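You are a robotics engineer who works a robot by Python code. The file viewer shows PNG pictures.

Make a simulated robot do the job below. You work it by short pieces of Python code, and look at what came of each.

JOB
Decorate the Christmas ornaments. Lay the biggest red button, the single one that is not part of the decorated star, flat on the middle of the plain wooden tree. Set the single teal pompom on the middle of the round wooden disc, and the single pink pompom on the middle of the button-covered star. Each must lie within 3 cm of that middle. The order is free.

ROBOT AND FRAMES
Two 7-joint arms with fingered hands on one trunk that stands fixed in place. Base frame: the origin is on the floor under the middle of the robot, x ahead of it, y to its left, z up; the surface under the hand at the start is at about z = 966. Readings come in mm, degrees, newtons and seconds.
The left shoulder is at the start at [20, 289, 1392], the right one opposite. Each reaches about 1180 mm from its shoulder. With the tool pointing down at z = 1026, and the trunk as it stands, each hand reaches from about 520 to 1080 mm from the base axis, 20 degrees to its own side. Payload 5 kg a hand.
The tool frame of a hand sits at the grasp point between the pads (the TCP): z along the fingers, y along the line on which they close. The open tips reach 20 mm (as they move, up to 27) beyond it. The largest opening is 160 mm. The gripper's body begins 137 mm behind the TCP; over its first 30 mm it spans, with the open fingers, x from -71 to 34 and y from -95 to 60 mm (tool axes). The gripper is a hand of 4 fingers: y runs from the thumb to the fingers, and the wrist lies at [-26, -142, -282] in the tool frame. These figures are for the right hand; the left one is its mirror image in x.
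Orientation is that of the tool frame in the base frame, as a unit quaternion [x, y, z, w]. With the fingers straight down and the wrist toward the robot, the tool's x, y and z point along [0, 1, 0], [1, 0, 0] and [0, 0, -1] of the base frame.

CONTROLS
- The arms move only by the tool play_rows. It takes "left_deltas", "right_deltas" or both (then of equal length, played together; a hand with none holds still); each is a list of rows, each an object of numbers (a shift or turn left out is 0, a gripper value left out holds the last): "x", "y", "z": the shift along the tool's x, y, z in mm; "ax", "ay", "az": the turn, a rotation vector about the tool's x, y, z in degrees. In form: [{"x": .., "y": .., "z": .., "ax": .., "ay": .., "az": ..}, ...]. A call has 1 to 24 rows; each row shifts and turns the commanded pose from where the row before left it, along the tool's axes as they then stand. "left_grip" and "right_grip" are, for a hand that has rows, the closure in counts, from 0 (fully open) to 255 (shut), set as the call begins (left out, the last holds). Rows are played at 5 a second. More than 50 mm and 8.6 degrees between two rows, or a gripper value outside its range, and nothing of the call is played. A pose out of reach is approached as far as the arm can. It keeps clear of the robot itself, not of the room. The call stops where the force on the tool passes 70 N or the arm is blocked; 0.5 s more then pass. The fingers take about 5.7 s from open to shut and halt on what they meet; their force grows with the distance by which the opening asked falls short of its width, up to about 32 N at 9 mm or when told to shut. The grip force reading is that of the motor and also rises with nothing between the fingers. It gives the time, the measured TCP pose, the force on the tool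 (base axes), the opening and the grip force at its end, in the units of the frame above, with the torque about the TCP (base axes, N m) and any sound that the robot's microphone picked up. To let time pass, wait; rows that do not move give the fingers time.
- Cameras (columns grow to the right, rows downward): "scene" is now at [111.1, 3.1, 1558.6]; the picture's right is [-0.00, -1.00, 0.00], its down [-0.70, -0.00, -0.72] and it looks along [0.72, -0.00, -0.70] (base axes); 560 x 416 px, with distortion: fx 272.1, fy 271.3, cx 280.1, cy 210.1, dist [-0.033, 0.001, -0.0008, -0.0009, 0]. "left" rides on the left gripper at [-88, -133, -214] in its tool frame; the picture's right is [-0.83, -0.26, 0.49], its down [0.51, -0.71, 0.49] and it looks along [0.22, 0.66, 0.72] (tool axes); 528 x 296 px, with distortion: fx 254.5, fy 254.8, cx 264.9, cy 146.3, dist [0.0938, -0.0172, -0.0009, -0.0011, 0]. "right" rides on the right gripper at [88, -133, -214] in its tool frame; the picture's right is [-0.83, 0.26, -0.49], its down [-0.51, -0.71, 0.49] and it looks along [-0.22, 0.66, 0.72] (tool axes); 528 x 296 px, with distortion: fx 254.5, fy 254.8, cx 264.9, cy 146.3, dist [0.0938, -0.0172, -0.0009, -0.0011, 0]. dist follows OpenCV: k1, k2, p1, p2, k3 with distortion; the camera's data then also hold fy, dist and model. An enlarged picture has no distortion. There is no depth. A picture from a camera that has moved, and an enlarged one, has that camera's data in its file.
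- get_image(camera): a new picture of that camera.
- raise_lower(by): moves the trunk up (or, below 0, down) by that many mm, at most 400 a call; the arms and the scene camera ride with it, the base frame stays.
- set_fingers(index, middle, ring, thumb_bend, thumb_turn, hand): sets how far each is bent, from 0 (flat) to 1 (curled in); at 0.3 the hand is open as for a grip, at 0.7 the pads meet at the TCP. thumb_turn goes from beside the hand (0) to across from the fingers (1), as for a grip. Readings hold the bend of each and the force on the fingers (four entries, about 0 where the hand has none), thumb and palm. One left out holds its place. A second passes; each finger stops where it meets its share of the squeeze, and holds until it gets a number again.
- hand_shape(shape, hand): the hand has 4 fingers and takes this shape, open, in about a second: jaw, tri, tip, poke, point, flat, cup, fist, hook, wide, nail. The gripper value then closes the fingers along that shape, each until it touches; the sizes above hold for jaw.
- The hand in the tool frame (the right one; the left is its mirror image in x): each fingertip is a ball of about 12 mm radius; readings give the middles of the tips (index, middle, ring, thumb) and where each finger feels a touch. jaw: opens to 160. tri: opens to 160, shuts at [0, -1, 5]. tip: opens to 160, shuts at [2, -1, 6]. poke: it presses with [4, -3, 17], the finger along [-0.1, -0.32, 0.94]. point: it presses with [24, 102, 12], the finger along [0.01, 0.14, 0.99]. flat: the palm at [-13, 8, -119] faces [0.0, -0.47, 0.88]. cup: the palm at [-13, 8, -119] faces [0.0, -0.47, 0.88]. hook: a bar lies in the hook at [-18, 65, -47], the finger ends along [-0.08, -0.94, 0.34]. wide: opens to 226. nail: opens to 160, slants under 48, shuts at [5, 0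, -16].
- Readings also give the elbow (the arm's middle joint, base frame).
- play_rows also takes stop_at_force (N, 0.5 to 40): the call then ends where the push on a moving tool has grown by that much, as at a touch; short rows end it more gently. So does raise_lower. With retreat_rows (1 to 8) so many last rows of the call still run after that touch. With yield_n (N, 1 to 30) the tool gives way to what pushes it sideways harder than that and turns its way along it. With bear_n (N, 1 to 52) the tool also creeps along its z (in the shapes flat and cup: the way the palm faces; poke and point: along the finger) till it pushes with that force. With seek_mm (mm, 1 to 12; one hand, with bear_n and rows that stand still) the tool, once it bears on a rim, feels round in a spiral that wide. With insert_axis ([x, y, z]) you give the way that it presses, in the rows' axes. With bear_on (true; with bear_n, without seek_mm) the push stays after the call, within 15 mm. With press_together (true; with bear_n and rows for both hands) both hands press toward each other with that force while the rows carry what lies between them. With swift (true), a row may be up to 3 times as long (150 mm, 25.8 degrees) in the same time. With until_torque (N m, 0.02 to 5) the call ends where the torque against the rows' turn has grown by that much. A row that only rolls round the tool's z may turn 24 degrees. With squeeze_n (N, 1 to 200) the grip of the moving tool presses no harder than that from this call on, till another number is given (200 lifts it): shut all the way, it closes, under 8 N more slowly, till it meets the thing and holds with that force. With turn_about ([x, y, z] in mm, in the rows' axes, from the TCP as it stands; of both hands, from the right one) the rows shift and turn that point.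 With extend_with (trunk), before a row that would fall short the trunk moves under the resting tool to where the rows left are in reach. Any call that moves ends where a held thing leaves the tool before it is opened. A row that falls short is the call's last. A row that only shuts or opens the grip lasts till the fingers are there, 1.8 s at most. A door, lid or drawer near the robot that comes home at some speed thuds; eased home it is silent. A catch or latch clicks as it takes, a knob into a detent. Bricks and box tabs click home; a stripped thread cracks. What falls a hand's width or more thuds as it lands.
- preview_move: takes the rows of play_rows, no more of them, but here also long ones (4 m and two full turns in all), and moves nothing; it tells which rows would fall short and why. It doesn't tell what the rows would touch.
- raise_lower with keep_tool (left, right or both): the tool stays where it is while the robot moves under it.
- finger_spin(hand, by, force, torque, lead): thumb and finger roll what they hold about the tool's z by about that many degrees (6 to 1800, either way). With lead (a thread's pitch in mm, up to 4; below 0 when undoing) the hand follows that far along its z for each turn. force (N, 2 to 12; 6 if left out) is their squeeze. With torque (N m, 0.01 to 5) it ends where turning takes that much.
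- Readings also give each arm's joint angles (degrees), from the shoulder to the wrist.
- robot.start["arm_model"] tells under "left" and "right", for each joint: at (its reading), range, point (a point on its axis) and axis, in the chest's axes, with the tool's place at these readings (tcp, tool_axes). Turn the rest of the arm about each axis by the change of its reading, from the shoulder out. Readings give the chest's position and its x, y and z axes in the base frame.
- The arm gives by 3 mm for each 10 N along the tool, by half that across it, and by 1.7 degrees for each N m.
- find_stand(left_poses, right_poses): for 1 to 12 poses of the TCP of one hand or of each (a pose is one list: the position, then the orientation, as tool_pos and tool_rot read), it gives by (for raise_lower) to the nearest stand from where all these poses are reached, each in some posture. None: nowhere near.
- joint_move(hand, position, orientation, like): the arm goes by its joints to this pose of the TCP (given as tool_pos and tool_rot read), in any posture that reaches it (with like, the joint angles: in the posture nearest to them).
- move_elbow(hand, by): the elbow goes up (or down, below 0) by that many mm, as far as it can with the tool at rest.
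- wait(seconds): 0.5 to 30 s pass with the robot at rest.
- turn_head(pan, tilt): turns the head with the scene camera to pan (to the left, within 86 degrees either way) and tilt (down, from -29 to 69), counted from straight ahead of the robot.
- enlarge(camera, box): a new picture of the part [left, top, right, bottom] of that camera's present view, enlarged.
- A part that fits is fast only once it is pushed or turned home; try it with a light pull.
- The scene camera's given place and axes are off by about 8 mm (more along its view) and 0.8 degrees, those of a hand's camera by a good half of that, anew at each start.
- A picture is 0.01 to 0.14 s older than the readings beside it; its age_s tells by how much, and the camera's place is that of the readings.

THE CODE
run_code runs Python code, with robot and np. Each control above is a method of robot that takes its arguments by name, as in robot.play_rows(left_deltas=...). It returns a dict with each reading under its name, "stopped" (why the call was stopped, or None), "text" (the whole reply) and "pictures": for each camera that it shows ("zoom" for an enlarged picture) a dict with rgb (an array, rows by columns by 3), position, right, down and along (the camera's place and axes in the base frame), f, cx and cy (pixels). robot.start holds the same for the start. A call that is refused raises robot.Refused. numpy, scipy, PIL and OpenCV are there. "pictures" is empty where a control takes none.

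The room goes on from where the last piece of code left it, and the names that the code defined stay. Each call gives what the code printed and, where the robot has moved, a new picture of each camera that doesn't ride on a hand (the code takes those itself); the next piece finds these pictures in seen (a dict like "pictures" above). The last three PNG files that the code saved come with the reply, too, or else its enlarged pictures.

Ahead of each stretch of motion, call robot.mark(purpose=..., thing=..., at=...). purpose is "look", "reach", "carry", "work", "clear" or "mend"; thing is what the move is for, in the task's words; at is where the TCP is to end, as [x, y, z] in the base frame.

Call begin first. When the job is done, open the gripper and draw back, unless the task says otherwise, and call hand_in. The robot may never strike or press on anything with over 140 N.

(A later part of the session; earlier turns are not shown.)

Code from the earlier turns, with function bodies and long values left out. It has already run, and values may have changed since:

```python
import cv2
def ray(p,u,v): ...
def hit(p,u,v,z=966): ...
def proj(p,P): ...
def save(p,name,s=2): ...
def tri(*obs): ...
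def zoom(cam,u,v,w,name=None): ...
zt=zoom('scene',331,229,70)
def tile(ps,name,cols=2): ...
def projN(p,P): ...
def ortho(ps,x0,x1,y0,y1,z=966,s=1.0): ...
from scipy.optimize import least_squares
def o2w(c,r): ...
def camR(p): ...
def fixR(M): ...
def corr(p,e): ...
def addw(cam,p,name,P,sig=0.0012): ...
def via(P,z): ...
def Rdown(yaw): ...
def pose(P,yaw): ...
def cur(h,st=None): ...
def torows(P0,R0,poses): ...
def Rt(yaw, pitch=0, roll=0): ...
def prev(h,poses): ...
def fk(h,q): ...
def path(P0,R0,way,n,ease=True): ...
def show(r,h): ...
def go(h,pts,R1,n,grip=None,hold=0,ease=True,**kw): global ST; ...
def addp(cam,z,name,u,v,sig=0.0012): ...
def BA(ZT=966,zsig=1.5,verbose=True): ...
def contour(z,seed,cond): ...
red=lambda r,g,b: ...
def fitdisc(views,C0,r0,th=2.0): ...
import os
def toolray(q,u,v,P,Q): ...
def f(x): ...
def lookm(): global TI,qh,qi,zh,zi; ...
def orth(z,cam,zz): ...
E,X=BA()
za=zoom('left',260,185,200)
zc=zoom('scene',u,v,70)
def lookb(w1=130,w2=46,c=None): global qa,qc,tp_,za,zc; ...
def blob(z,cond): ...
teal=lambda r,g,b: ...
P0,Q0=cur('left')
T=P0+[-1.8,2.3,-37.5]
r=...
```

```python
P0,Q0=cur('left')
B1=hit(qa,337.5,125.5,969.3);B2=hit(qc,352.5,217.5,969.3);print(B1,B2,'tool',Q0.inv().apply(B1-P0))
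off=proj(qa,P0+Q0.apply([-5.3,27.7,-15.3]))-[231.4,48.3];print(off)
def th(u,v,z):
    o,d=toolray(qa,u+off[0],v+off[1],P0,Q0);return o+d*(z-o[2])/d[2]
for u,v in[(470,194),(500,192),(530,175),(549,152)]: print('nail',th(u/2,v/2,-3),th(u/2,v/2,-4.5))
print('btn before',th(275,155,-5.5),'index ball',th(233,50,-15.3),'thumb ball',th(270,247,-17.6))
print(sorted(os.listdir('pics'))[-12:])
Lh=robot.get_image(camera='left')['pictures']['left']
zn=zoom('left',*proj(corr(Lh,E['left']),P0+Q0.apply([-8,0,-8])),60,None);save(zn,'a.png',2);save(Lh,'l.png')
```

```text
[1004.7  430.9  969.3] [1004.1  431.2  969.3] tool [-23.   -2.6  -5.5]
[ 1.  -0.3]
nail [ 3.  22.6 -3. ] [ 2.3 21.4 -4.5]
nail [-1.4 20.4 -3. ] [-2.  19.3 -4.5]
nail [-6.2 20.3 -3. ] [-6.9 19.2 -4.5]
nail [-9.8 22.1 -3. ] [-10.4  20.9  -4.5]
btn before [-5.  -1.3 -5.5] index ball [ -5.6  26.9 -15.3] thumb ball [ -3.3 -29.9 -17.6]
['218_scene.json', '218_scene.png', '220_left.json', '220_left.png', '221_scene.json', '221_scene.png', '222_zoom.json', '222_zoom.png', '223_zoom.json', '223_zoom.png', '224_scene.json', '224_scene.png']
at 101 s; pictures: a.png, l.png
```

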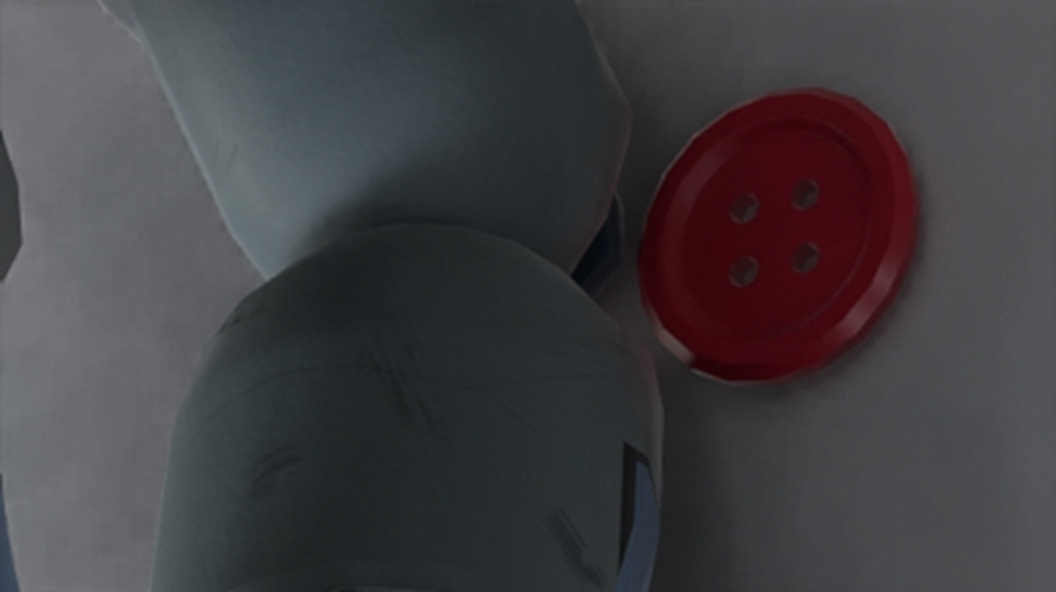

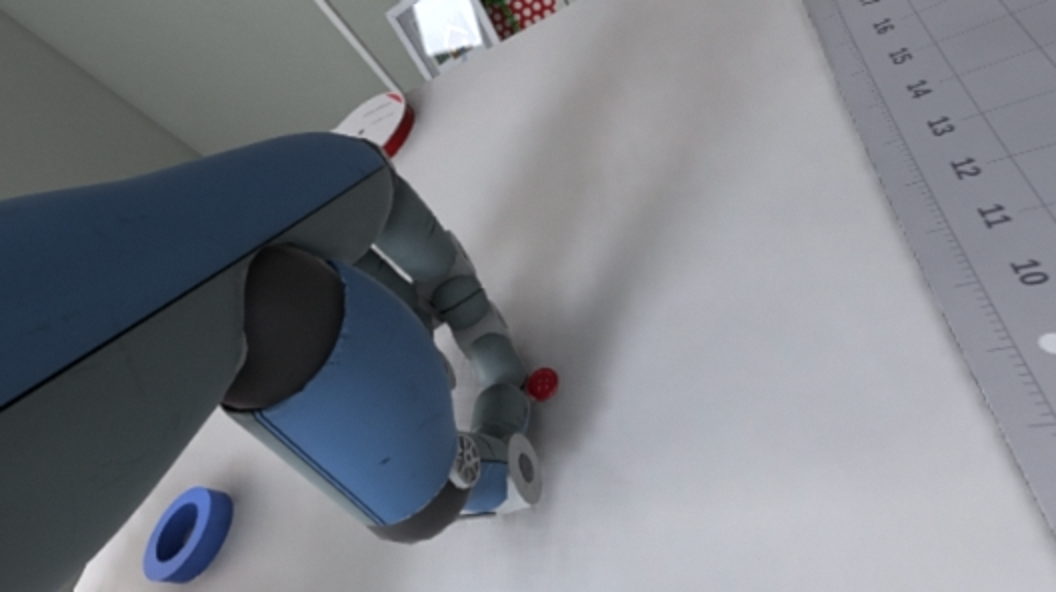

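```python
zt1=zoom('left',252,233,100);zt2=zoom('left',238,160,70)
Sh=robot.get_image(camera='scene')['pictures']['scene'];zt3=zoom('scene',*proj(corr(Sh,E['scene']),P0+Q0.apply([0,-40,-25])),28)
def sv(z,name,g=1.0,s=2):
    im=(255*(z['rgb']/255.)**g).astype(np.uint8);save({'rgb':im},name,s)
sv(zt1,'a.png',.7);sv(zt2,'b.png',.7);sv(zt3,'c.png',.8)
```

```text
at 101 s; pictures: a.png, b.png, c.png
```

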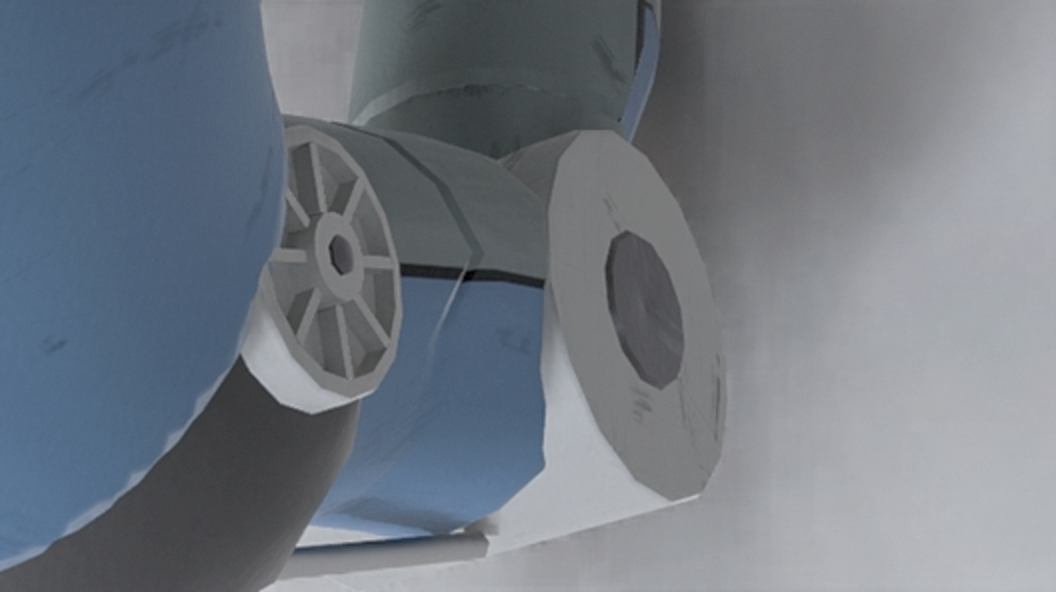

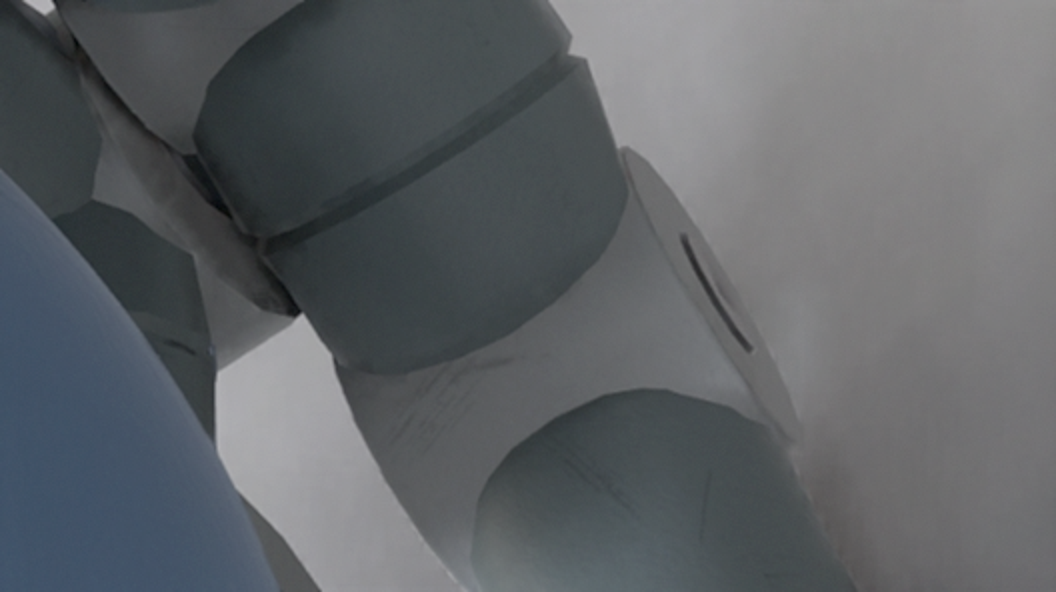

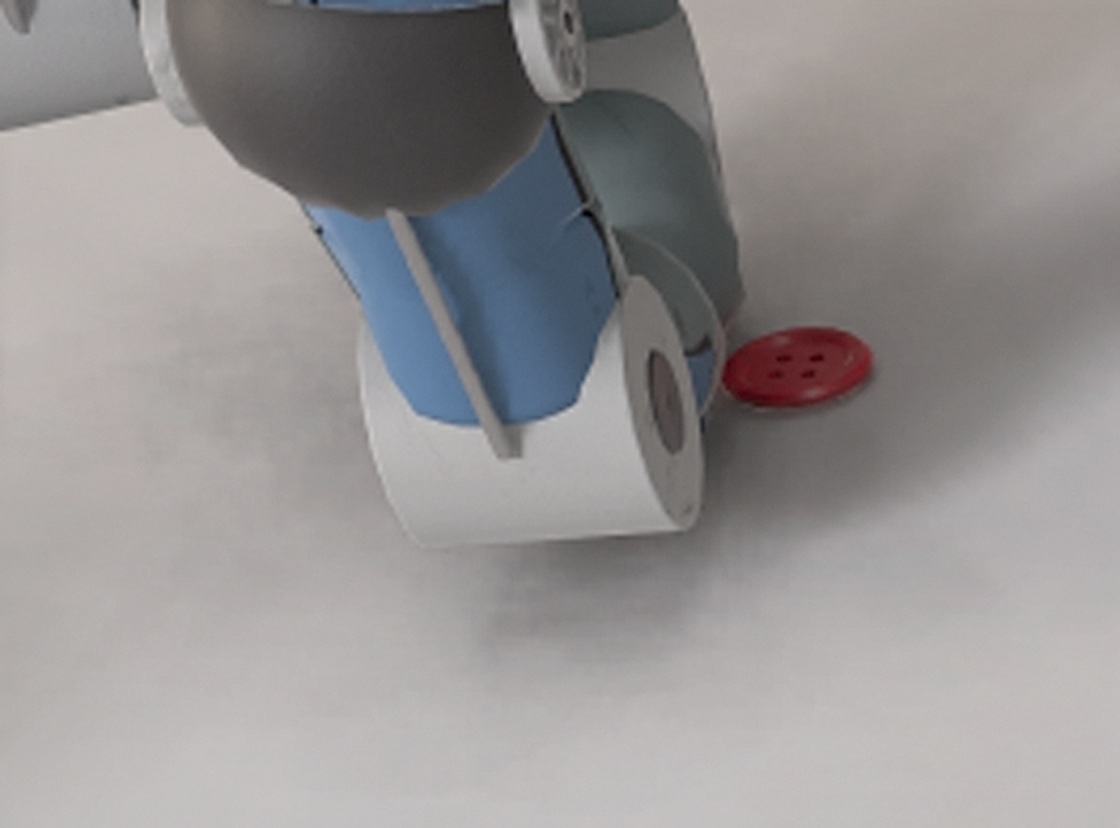

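```python
q1=corr(zt1,E['left']);q2=corr(zt2,E['left']);q3=corr(zt3,E['scene'])
def plane(q,a,b): return np.cross(toolray(q,a[0]/2,a[1]/2,P0,Q0)[1],toolray(q,b[0]/2,b[1]/2,P0,Q0)[1])
ax=np.cross(plane(q1,(700,495),(495,556)),plane(q3,(425,546),(690,529)));ax/=np.linalg.norm(ax);ax*=-np.sign(ax[0]);print('thumb axis',np.round(ax,3).tolist())
F,_=tri((q1,319,157),(q3,331,201));print('IP face',Q0.inv().apply(F-P0),F,_)
def circ(q,pts,dist):
    rays=[toolray(q,u/2,v/2,P0,Q0) for u,v in pts];o=rays[0][0];D=np.array([d for _,d in rays]);m=D.mean(0);m/=np.linalg.norm(m)
    def f(x):
        n=np.array([-1,x[3],x[4]]);n/=np.linalg.norm(n);Pp=o+D*(((x[:3]-o)@n)/(D@n))[:,None]
        return np.r_[np.linalg.norm(Pp-x[:3],axis=1)-x[5],np.linalg.norm(x[:3]-o)-dist]
    s=least_squares(f,np.r_[o+m*dist,0.05,0.05,14]);n=np.array([-1,s.x[3],s.x[4]]);n/=np.linalg.norm(n);print(s.x[:3],np.round(n,3).tolist(),s.x[5],np.round(s.fun,1))
circ(q1,[(582,130),(612,130),(648,160),(685,215),(713,290),(727,370),(725,445),(702,494),(672,501),(630,467),(590,402),(560,315),(549,225),(558,165)],np.linalg.norm(F-q1['position']))
circ(q2,[(622,147),(640,160),(680,200),(725,275),(770,355),(797,420),(797,442),(775,425),(735,372),(690,295),(648,220),(623,170)],255)
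```

```text
thumb axis [-0.989, -0.142, 0.035]
IP face [-11.9 -48.4 -27.4] [957.3 425.9 990.1] [0.1, 0.1]
[-12.4 -48.2 -27.2] [-0.988, -0.153, 0.023] 14.364686551779736 [ 0.   0.  -0.2  0.1  0.1 -0.1 -0.1  0.1  0.1 -0.1 -0.1  0.   0.1 -0.
 -0. ]
[-22.5  24.  -33.2] [-0.985, 0.11, 0.136] 11.536746287255786 [ 0.1 -1.   0.9 -0.5  0.  -0.1  0.1  0.2  0.3 -1.  -0.1  1.  -0. ]
at 101 s; pictures: none, as the robot has not moved
```

```python
BT=(B1+B2)/2;Qb=Rt(0);P0,Q0=cur('left')
T=np.array([BT[0],BT[1],972.5])-Qb.apply([-2,-0.7,0])
robot.mark(purpose='mend',thing='biggest red button',at=(T-[0,0,8]).tolist())
r=go('left',[P0+[0,0,22],T+[0,0,12],T],Qb,8,grip=208,hold=2)
lookb(100,30);sv(za,'a.png',.7);sv(zc,'b.png',.8)
```

```text
t 103.0 stopped None
  tool_pos [1005.8, 434.0, 969.5]
  tool_rot [0.705, 0.709, -0.003, -0.003]
  ft_force [-0.2, -0.6, 0.0]
  finger_gap 32.0
  finger_force 0.1
  bend [0.71, 0.93, 0.95, 0.46, 1.0]
  finger forces [0.1, 0.0, 0.1, 0.0, 0.1, 0.0]
  fingertips [[-5.5, 27.5, -14.8], [16.4, -5.4, -74.0], [45.7, -11.3, -87.2], [-2.9, -27.8, -16.5]]
  joint angles [101.8, 14.2, 9.3, 28.7, -4.4, -36.8, -13.0]
tips [1033.5  428.7  984.1] [978.2 430.9 986.2] [1005.8  429.8  985.2]
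[array([221.6,  13.8]), array([269.3, 261.9]), array([282.4, 165.7])]
[array([307.7, 120.7]), array([224.1, 223.5]), array([279.4, 233.1])]
at 103 s; pictures: scene, a.png, b.png
```

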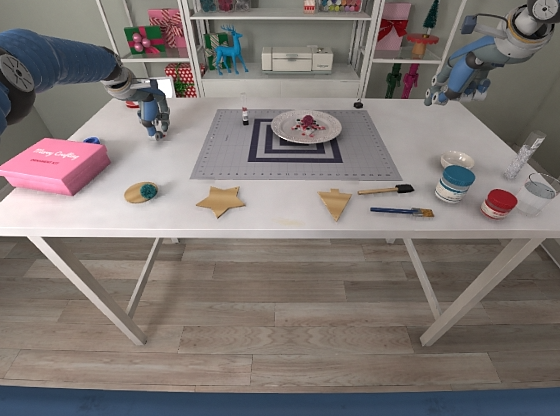

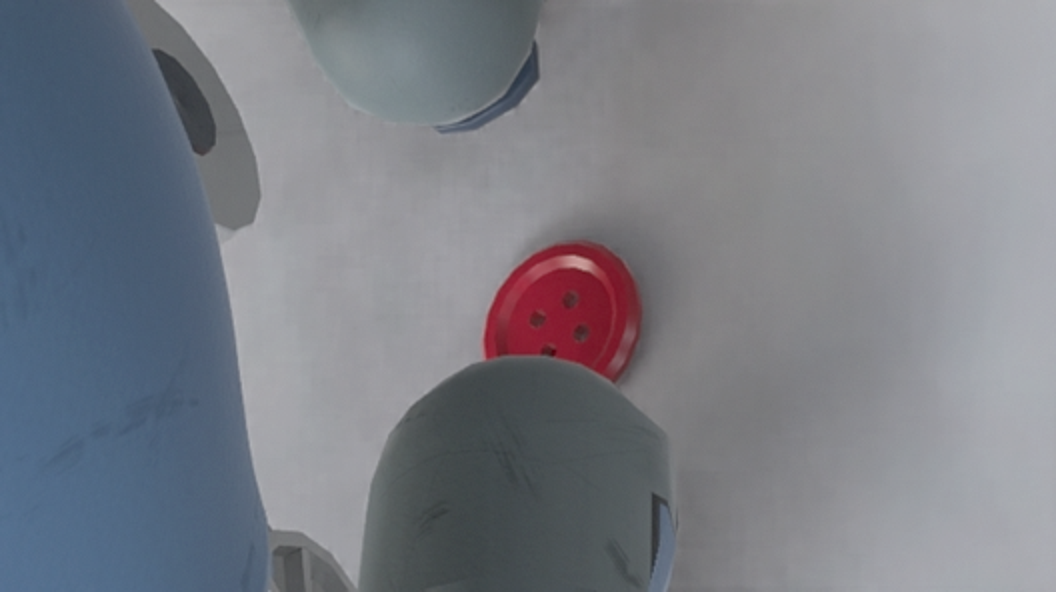

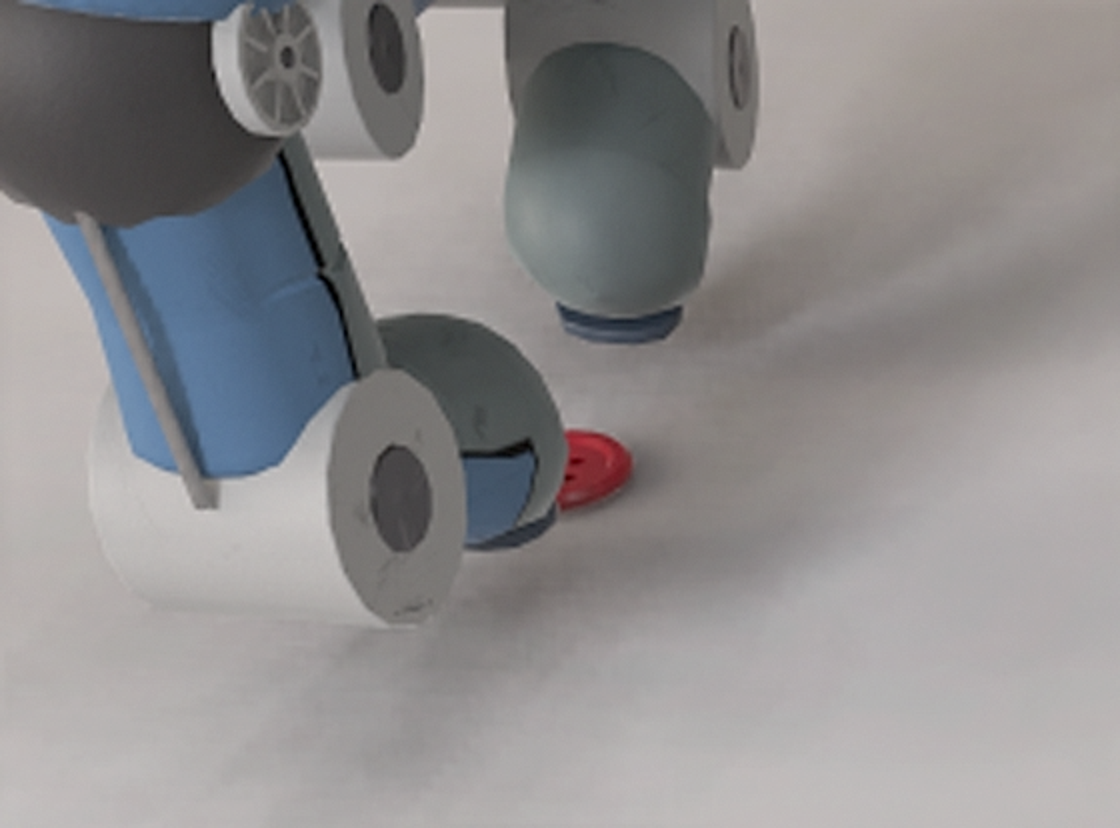

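```python
P0,Q0=cur('left');tl=lambda P:Q0.inv().apply(P-P0)
for a_,b_ in zip([(440,133),(478,129),(515,107),(539,77)],[(566,332),(597,342),(638,342),(668,337)]):
    F,e=tri((qa,a_[0]/2,a_[1]/2),(qc,b_[0]/2,b_[1]/2));print(tl(F),e)
F,e=tri((qa,279.5,162.5),(qc,283.5,234));print('btn',F,tl(F),e, tl(hit(qa,281,163,969.3)))
print('index ball',tl(tri((qa,213,8),(qc,304,113))[0]),'thumb ball',tl(tri((qa,263,255),(qc,222,218))[0]))
for u,v in[(556,505),(554,522),(535,538),(505,548),(468,548)]:
    o,d=toolray(qc,u/2,v/2,P0,Q0);print('thumb nail',o+d*(-2-o[2])/d[2],o+d*(-4-o[2])/d[2])
Lh=robot.get_image(camera='left')['pictures']['left']
zn=zoom('left',*proj(corr(Lh,E['left']),P0+Q0.apply([-5,18,-8])),50,None);sv(zn,'a.png',.6)
Sh=robot.get_image(camera='scene')['pictures']['scene'];zt3=zoom('scene',*proj(corr(Sh,E['scene']),P0+Q0.apply([-5,0,-6])),14);sv(zt3,'b.png',.7)
```

```text
[ 2.6 23.9 -4.5] [0.1, 0.1]
[-1.5 22.3 -3.9] [0.1, 0.1]
[-6.3 22.6 -3.8] [0.3, 0.3]
[-9.5 24.6 -3.4] [0.1, 0.1]
btn [1006.2  431.5  968.1] [-2.5  0.4  1.4] [0.5, 0.5] [-2.8 -0.8  0.2]
index ball [ -4.6  28.8 -16.2] thumb ball [ -2.3 -26.4 -17.2]
thumb nail [ -7.6 -15.2  -2. ] [ -9.3 -18.8  -4. ]
thumb nail [ -8.6 -19.3  -2. ] [-10.4 -23.   -4. ]
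thumb nail [ -7.5 -23.2  -2. ] [ -9.3 -26.9  -4. ]
thumb nail [ -4.7 -25.6  -2. ] [ -6.4 -29.3  -4. ]
thumb nail [ -0.2 -25.6  -2. ] [ -2.  -29.3  -4. ]
at 103 s; pictures: a.png, b.png
```

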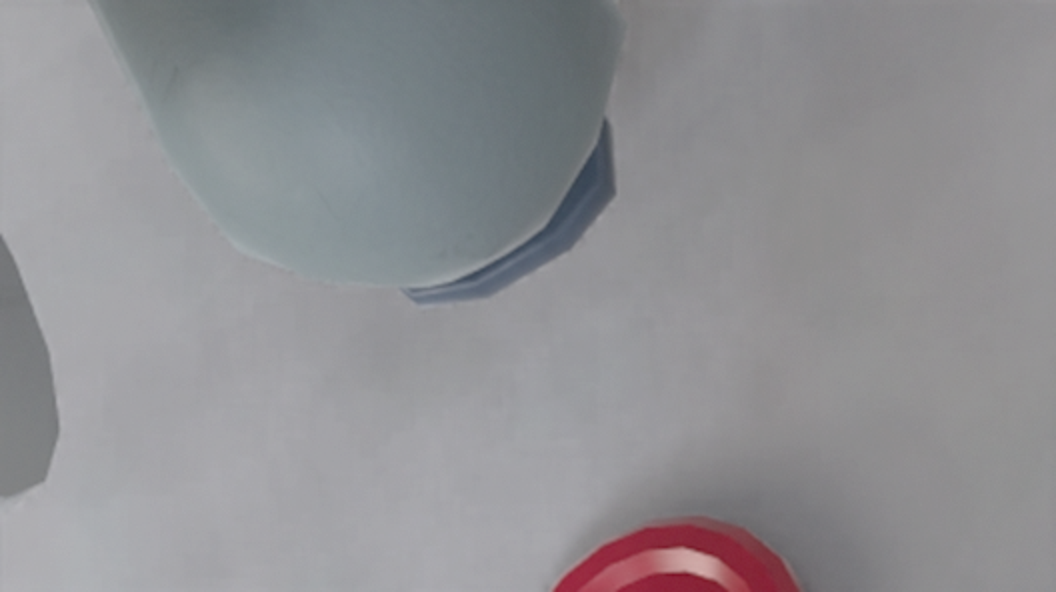

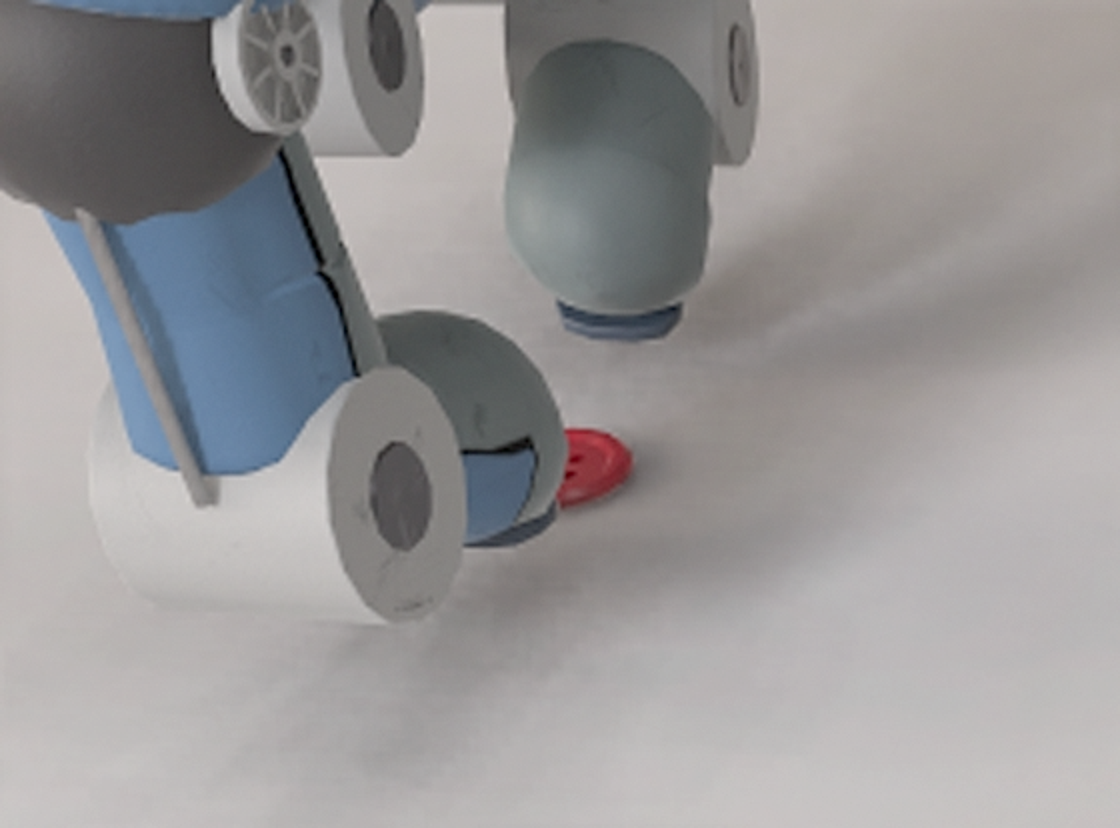

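```python
Qb=Rt(0,0.4,-4);piv=np.array([-2.5,0.4,-3.]);Wp=P0+Q0.apply(piv)+[0,0,-2.5]
r=go('left',[Wp-Qb.apply(piv)],Qb,3)
r=robot.play_rows(left_deltas=[{'x':0}]*8,bear_n=3);ST=r;show(r,'left');print(r.get('left_mean force'),r.get('left_touch'))
r=robot.play_rows(left_deltas=[{'x':0}]*6,left_grip=229,squeeze_n=5,bear_n=3);ST=r;show(r,'left');print(r.get('left_mean force'),r.get('left_touch'))
lookb(90,30);sv(za,'a.png',.7);sv(zc,'b.png',.8)
```

```text
t 104.2 stopped None
  tool_pos [1005.4, 434.4, 968.3]
  tool_rot [0.708, 0.706, -0.021, 0.028]
  ft_force [-0.3, -0.3, -0.4]
  finger_gap 32.0
  finger_force 0.1
  bend [0.71, 0.93, 0.95, 0.46, 1.0]
  finger forces [0.1, 0.1, 0.1, 0.1, 0.0, 0.1]
  fingertips [[-5.5, 27.5, -14.8], [16.4, -5.4, -74.0], [45.7, -11.3, -87.2], [-2.9, -27.8, -16.5]]
  joint angles [100.9, 16.5, 13.0, 27.9, -2.0, -37.1, -16.5]
t 106.3 stopped None
  tool_pos [1005.2, 433.4, 962.9]
  tool_rot [0.708, 0.706, -0.02, 0.029]
  ft_force [-1.0, 0.1, 4.2]
  finger_gap 28.5
  finger_force 0.0
  bend [0.72, 0.93, 0.95, 0.48, 1.0]
  finger forces [2.7, 0.1, 0.0, 0.1, 1.2, 0.0]
  fingertips [[-5.3, 25.6, -15.1], [16.0, -6.9, -74.3], [45.7, -11.3, -87.2], [-2.9, -27.8, -16.5]]
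  joint angles [100.5, 16.4, 13.2, 28.0, -1.8, -36.5, -16.6]
[0.25, -0.13, 1.42] [[-12.2, 20.9, -2.4], None, None, [4.0, -18.1, -3.6]]
t 108.6 stopped None
  tool_pos [1005.9, 433.2, 963.2]
  tool_rot [0.708, 0.706, -0.021, 0.028]
  ft_force [-1.5, 0.2, 4.0]
  finger_gap 16.3
  finger_force 0.1
  bend [0.72, 0.93, 0.95, 0.53, 1.0]
  finger forces [4.0, 0.0, 0.1, 0.0, 0.0, 0.0]
  fingertips [[-5.6, 21.9, -15.0], [16.0, -6.9, -74.3], [44.4, -11.0, -85.6], [-2.9, -22.5, -17.2]]
  joint angles [100.2, 16.4, 13.2, 27.3, -1.8, -37.0, -16.7]
[-0.89, 0.22, 3.35] [[-12.7, 14.4, -2.2], None, None, None]
tips [1027.6  428.6  978.8] [983.2 431.6 980.3] [1005.4  430.1  979.6]
[array([233.7,  29.3]), array([270.3, 249.9]), array([275.1, 163.5])]
[array([307.2, 144.8]), array([236.1, 228.3]), array([279.5, 226.1])]
at 109 s; pictures: scene, a.png, b.png
```

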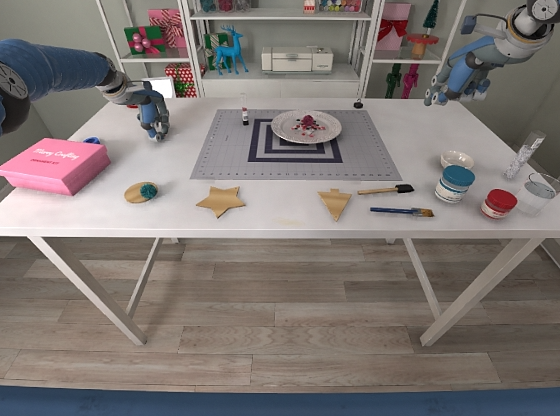

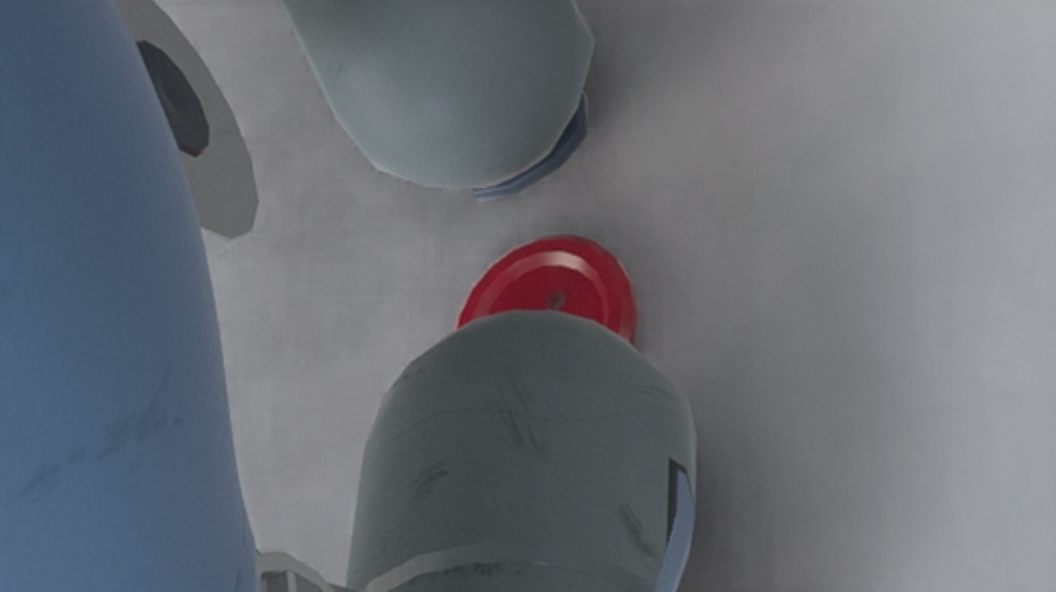

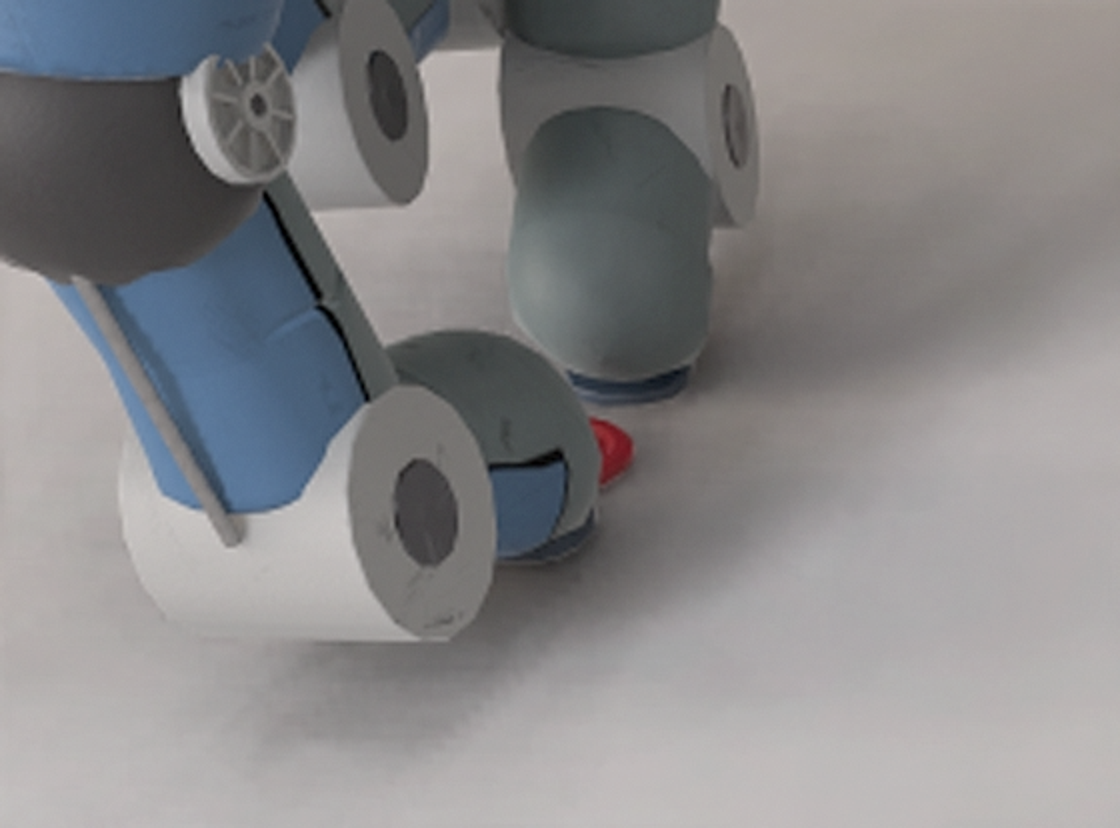

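```python
r=robot.play_rows(left_deltas=[{'ax':-0.8},{'ax':-0.6}]+[{'x':0}]*3,turn_about=[-5,14,-2],bear_n=4);ST=r;print(r['left_finger forces'],r.get('left_touch'))
r=robot.play_rows(left_deltas=[{'x':0}]*6,left_grip=245,squeeze_n=5,bear_n=4);ST=r;show(r,'left');print(r.get('left_mean force'),r.get('left_touch'))
lookb(90,30);sv(za,'a.png',.7);sv(zc,'b.png',.8)
```

```text
[3.9, 0.1, 0.1, 0.1, 0.1, 0.0] [[-11.6, 15.2, -1.4], None, None, None]
t 111.0 stopped stopped in row 3 (left hand): the held thing left the tool; the commanded pose is now the measured one
  tool_pos [1005.3, 432.9, 961.9]
  tool_rot [0.708, 0.705, -0.013, 0.038]
  ft_force [0.0, 0.0, 1.9]
  finger_gap 11.5
  finger_force 5.4
  bend [0.73, 0.99, 1.0, 0.57, 1.0]
  finger forces [2.8, 0.0, 0.0, 0.0, 2.5, 0.0]
  fingertips [[-6.0, 17.1, -16.2], [14.5, -5.9, -88.2], [44.7, -10.2, -99.3], [-2.7, -19.4, -18.2]]
  joint angles [102.3, 17.3, 13.3, 32.5, -1.8, -32.8, -17.4]
[-0.28, -0.66, 2.26] [[-3.9, 8.6, -3.5], None, None, [-0.9, -10.0, -5.0]]
tips [1021.8  428.   979.1] [985.3 431.6 979.5] [1003.5  429.8  979.3]
[array([239.9,  50.1]), array([265. , 235.2]), array([272.1, 161.1])]
[array([302.4, 154.4]), array([240.4, 226.4]), array([280.2, 225.5])]
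at 111 s; pictures: scene, a.png, b.png
```

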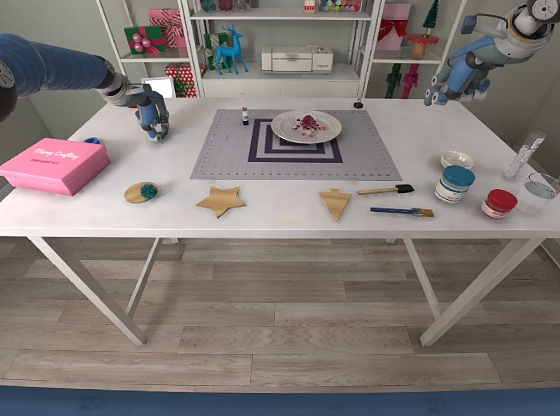

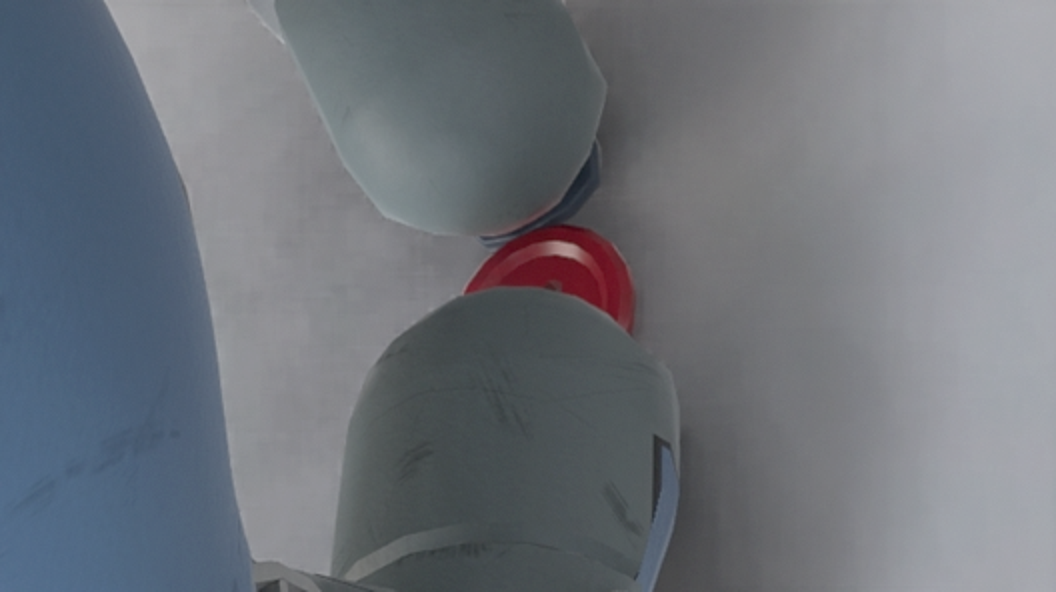

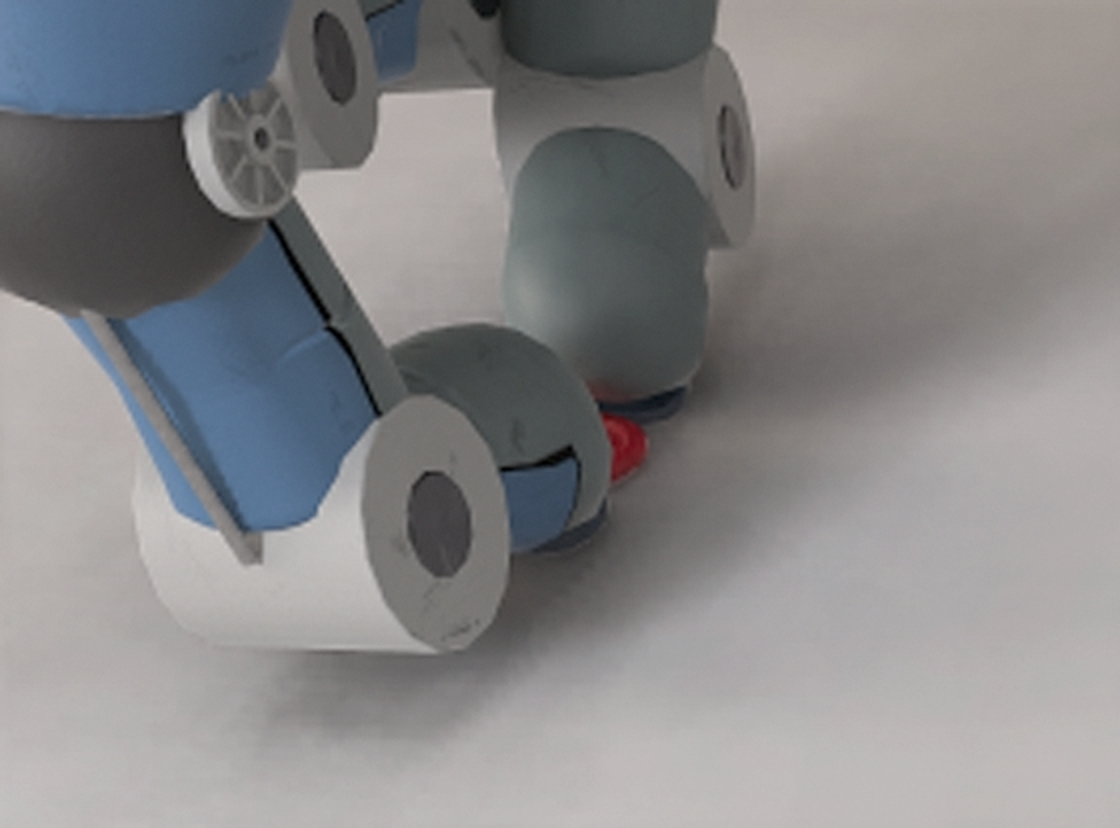

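```python
robot.mark(purpose='carry',thing='biggest red button',at=[647,-146,968])
P0,Q0=cur('left')
r=go('left',[P0+[0,0,32]],Q0,4,ease=False);print(r.get('left_touch'))
BT=np.array(r['left_tool_pos'])+[0,0,5]
lookb(90,30);sv(za,'a.png',.7);sv(zc,'b.png',.8)
```

```text
t 112.4 stopped None
  tool_pos [1002.6, 432.8, 993.4]
  tool_rot [0.708, 0.705, -0.013, 0.038]
  ft_force [-0.4, -0.5, 0.0]
  finger_gap 8.9
  finger_force 3.5
  bend [0.73, 0.97, 0.99, 0.56, 1.0]
  finger forces [2.1, 0.0, 0.0, 0.0, 2.1, 0.0]
  fingertips [[-5.9, 16.0, -14.9], [15.1, -6.1, -84.4], [44.7, -9.8, -95.8], [-3.0, -18.3, -16.6]]
  joint angles [105.3, 17.3, 12.4, 34.1, -2.2, -34.0, -16.5]
[[-0.5, 9.6, -3.9], None, None, [0.2, -7.9, -3.7]]
tips [1018.   427.9 1009.2] [ 983.7  431.1 1009.5] [1000.9  429.5 1009.4]
[array([246.3,  52.5]), array([271.4, 226.7]), array([270., 161.])]
[array([306.8, 159.4]), array([247.1, 226.5]), array([280.1, 231.7])]
at 112 s; pictures: scene, a.png, b.png
```

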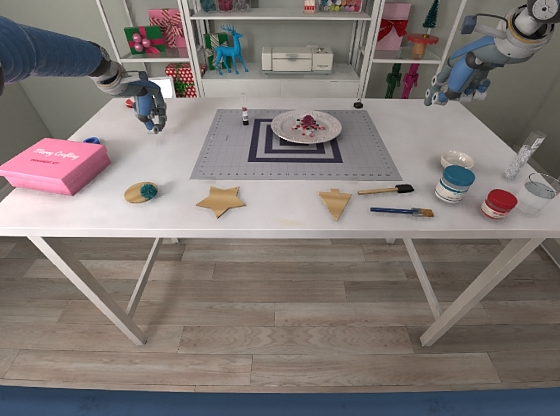

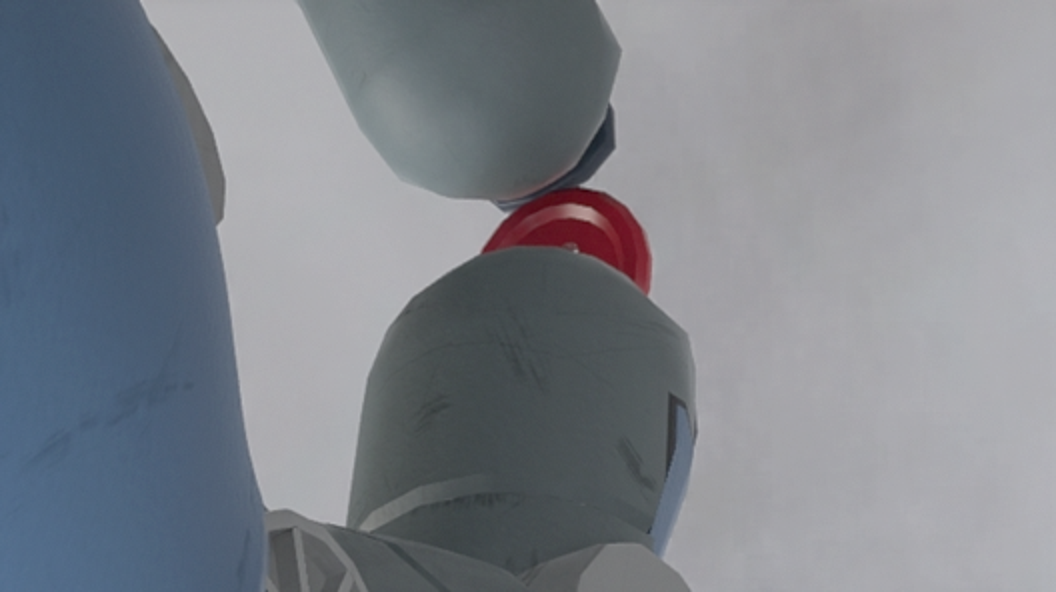

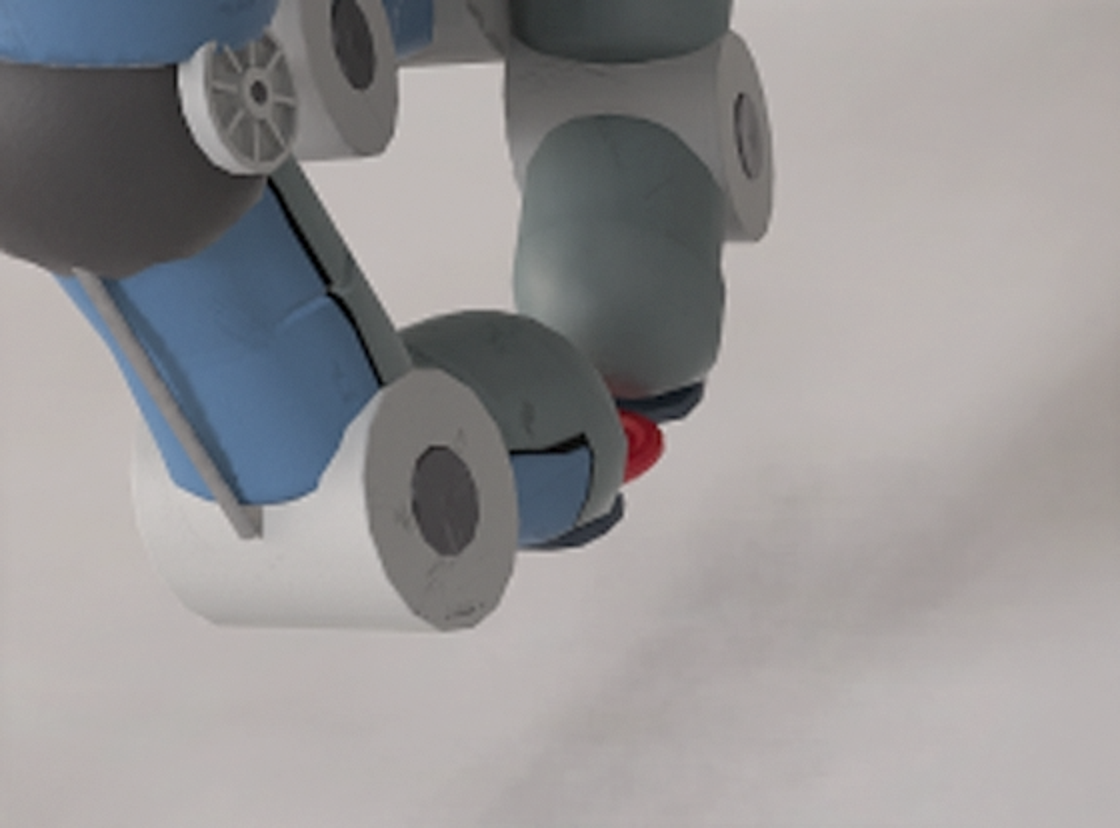

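```python
ztc=corr(zt,E['scene'])
tp=np.array([hit(ztc,u-560,v,971) for u,v in[(713,107),(805,114),(807,84),(864,88),(868,119),(960,127),(845,344)]])
m=cv2.moments(tp[:,:2].astype(np.float32));cen=np.array([m['m10']/m['m00'],m['m01']/m['m00'],971]);mid=(tp[6]+(tp[2]+tp[3])/2)/2
TREE=(cen+mid)/2;print(cen,mid,TREE)
Qp=Rt(-28,1.5,-4);BH=np.array([-3,0.5,-2.3]);T=TREE-Qp.apply(BH)
robot.mark(purpose='carry',thing='biggest red button',at=T.tolist())
P0,Q0=cur('left')
r=go('left',[P0+[-30,-40,25],T+[15,25,70],T+[0,0,10]],Qp,23,hold=1)
if r:
    print(r.get('left_touch'));BT=TREE;lookb(150,60);sv(za,'a.png',.8);sv(zc,'b.png',.9)
```

```text
[ 650. -146.  971.] [ 636.8 -144.7  971. ] [ 643.4 -145.3  971. ]
t 117.5 stopped None
  tool_pos [646.0, -142.1, 977.3]
  tool_rot [0.857, 0.514, -0.021, 0.03]
  ft_force [0.5, -0.1, 0.6]
  finger_gap 8.6
  finger_force 3.3
  bend [0.73, 0.98, 0.99, 0.56, 1.0]
  finger forces [2.9, 0.0, 0.1, 0.1, 2.8, 0.1]
  fingertips [[-5.9, 16.0, -14.9], [14.5, -5.1, -85.0], [44.8, -9.7, -97.0], [-3.0, -18.3, -16.6]]
  joint angles [139.4, -21.2, 24.7, 101.7, 5.4, 5.9, -0.8]
[[0.0, 9.0, -4.0], None, None, [-0.9, -7.9, -4.6]]
tips [ 657.4 -153.7  993. ] [ 628.5 -134.9  993.5] [ 643.  -144.3  993.3]
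[array([237.5,  84.9]), array([251.9, 189.4]), array([281.7, 161.3])]
[array([310.8, 145. ]), array([259. , 211.1]), array([278. , 234.8])]
at 117 s; pictures: scene, a.png, b.png
```

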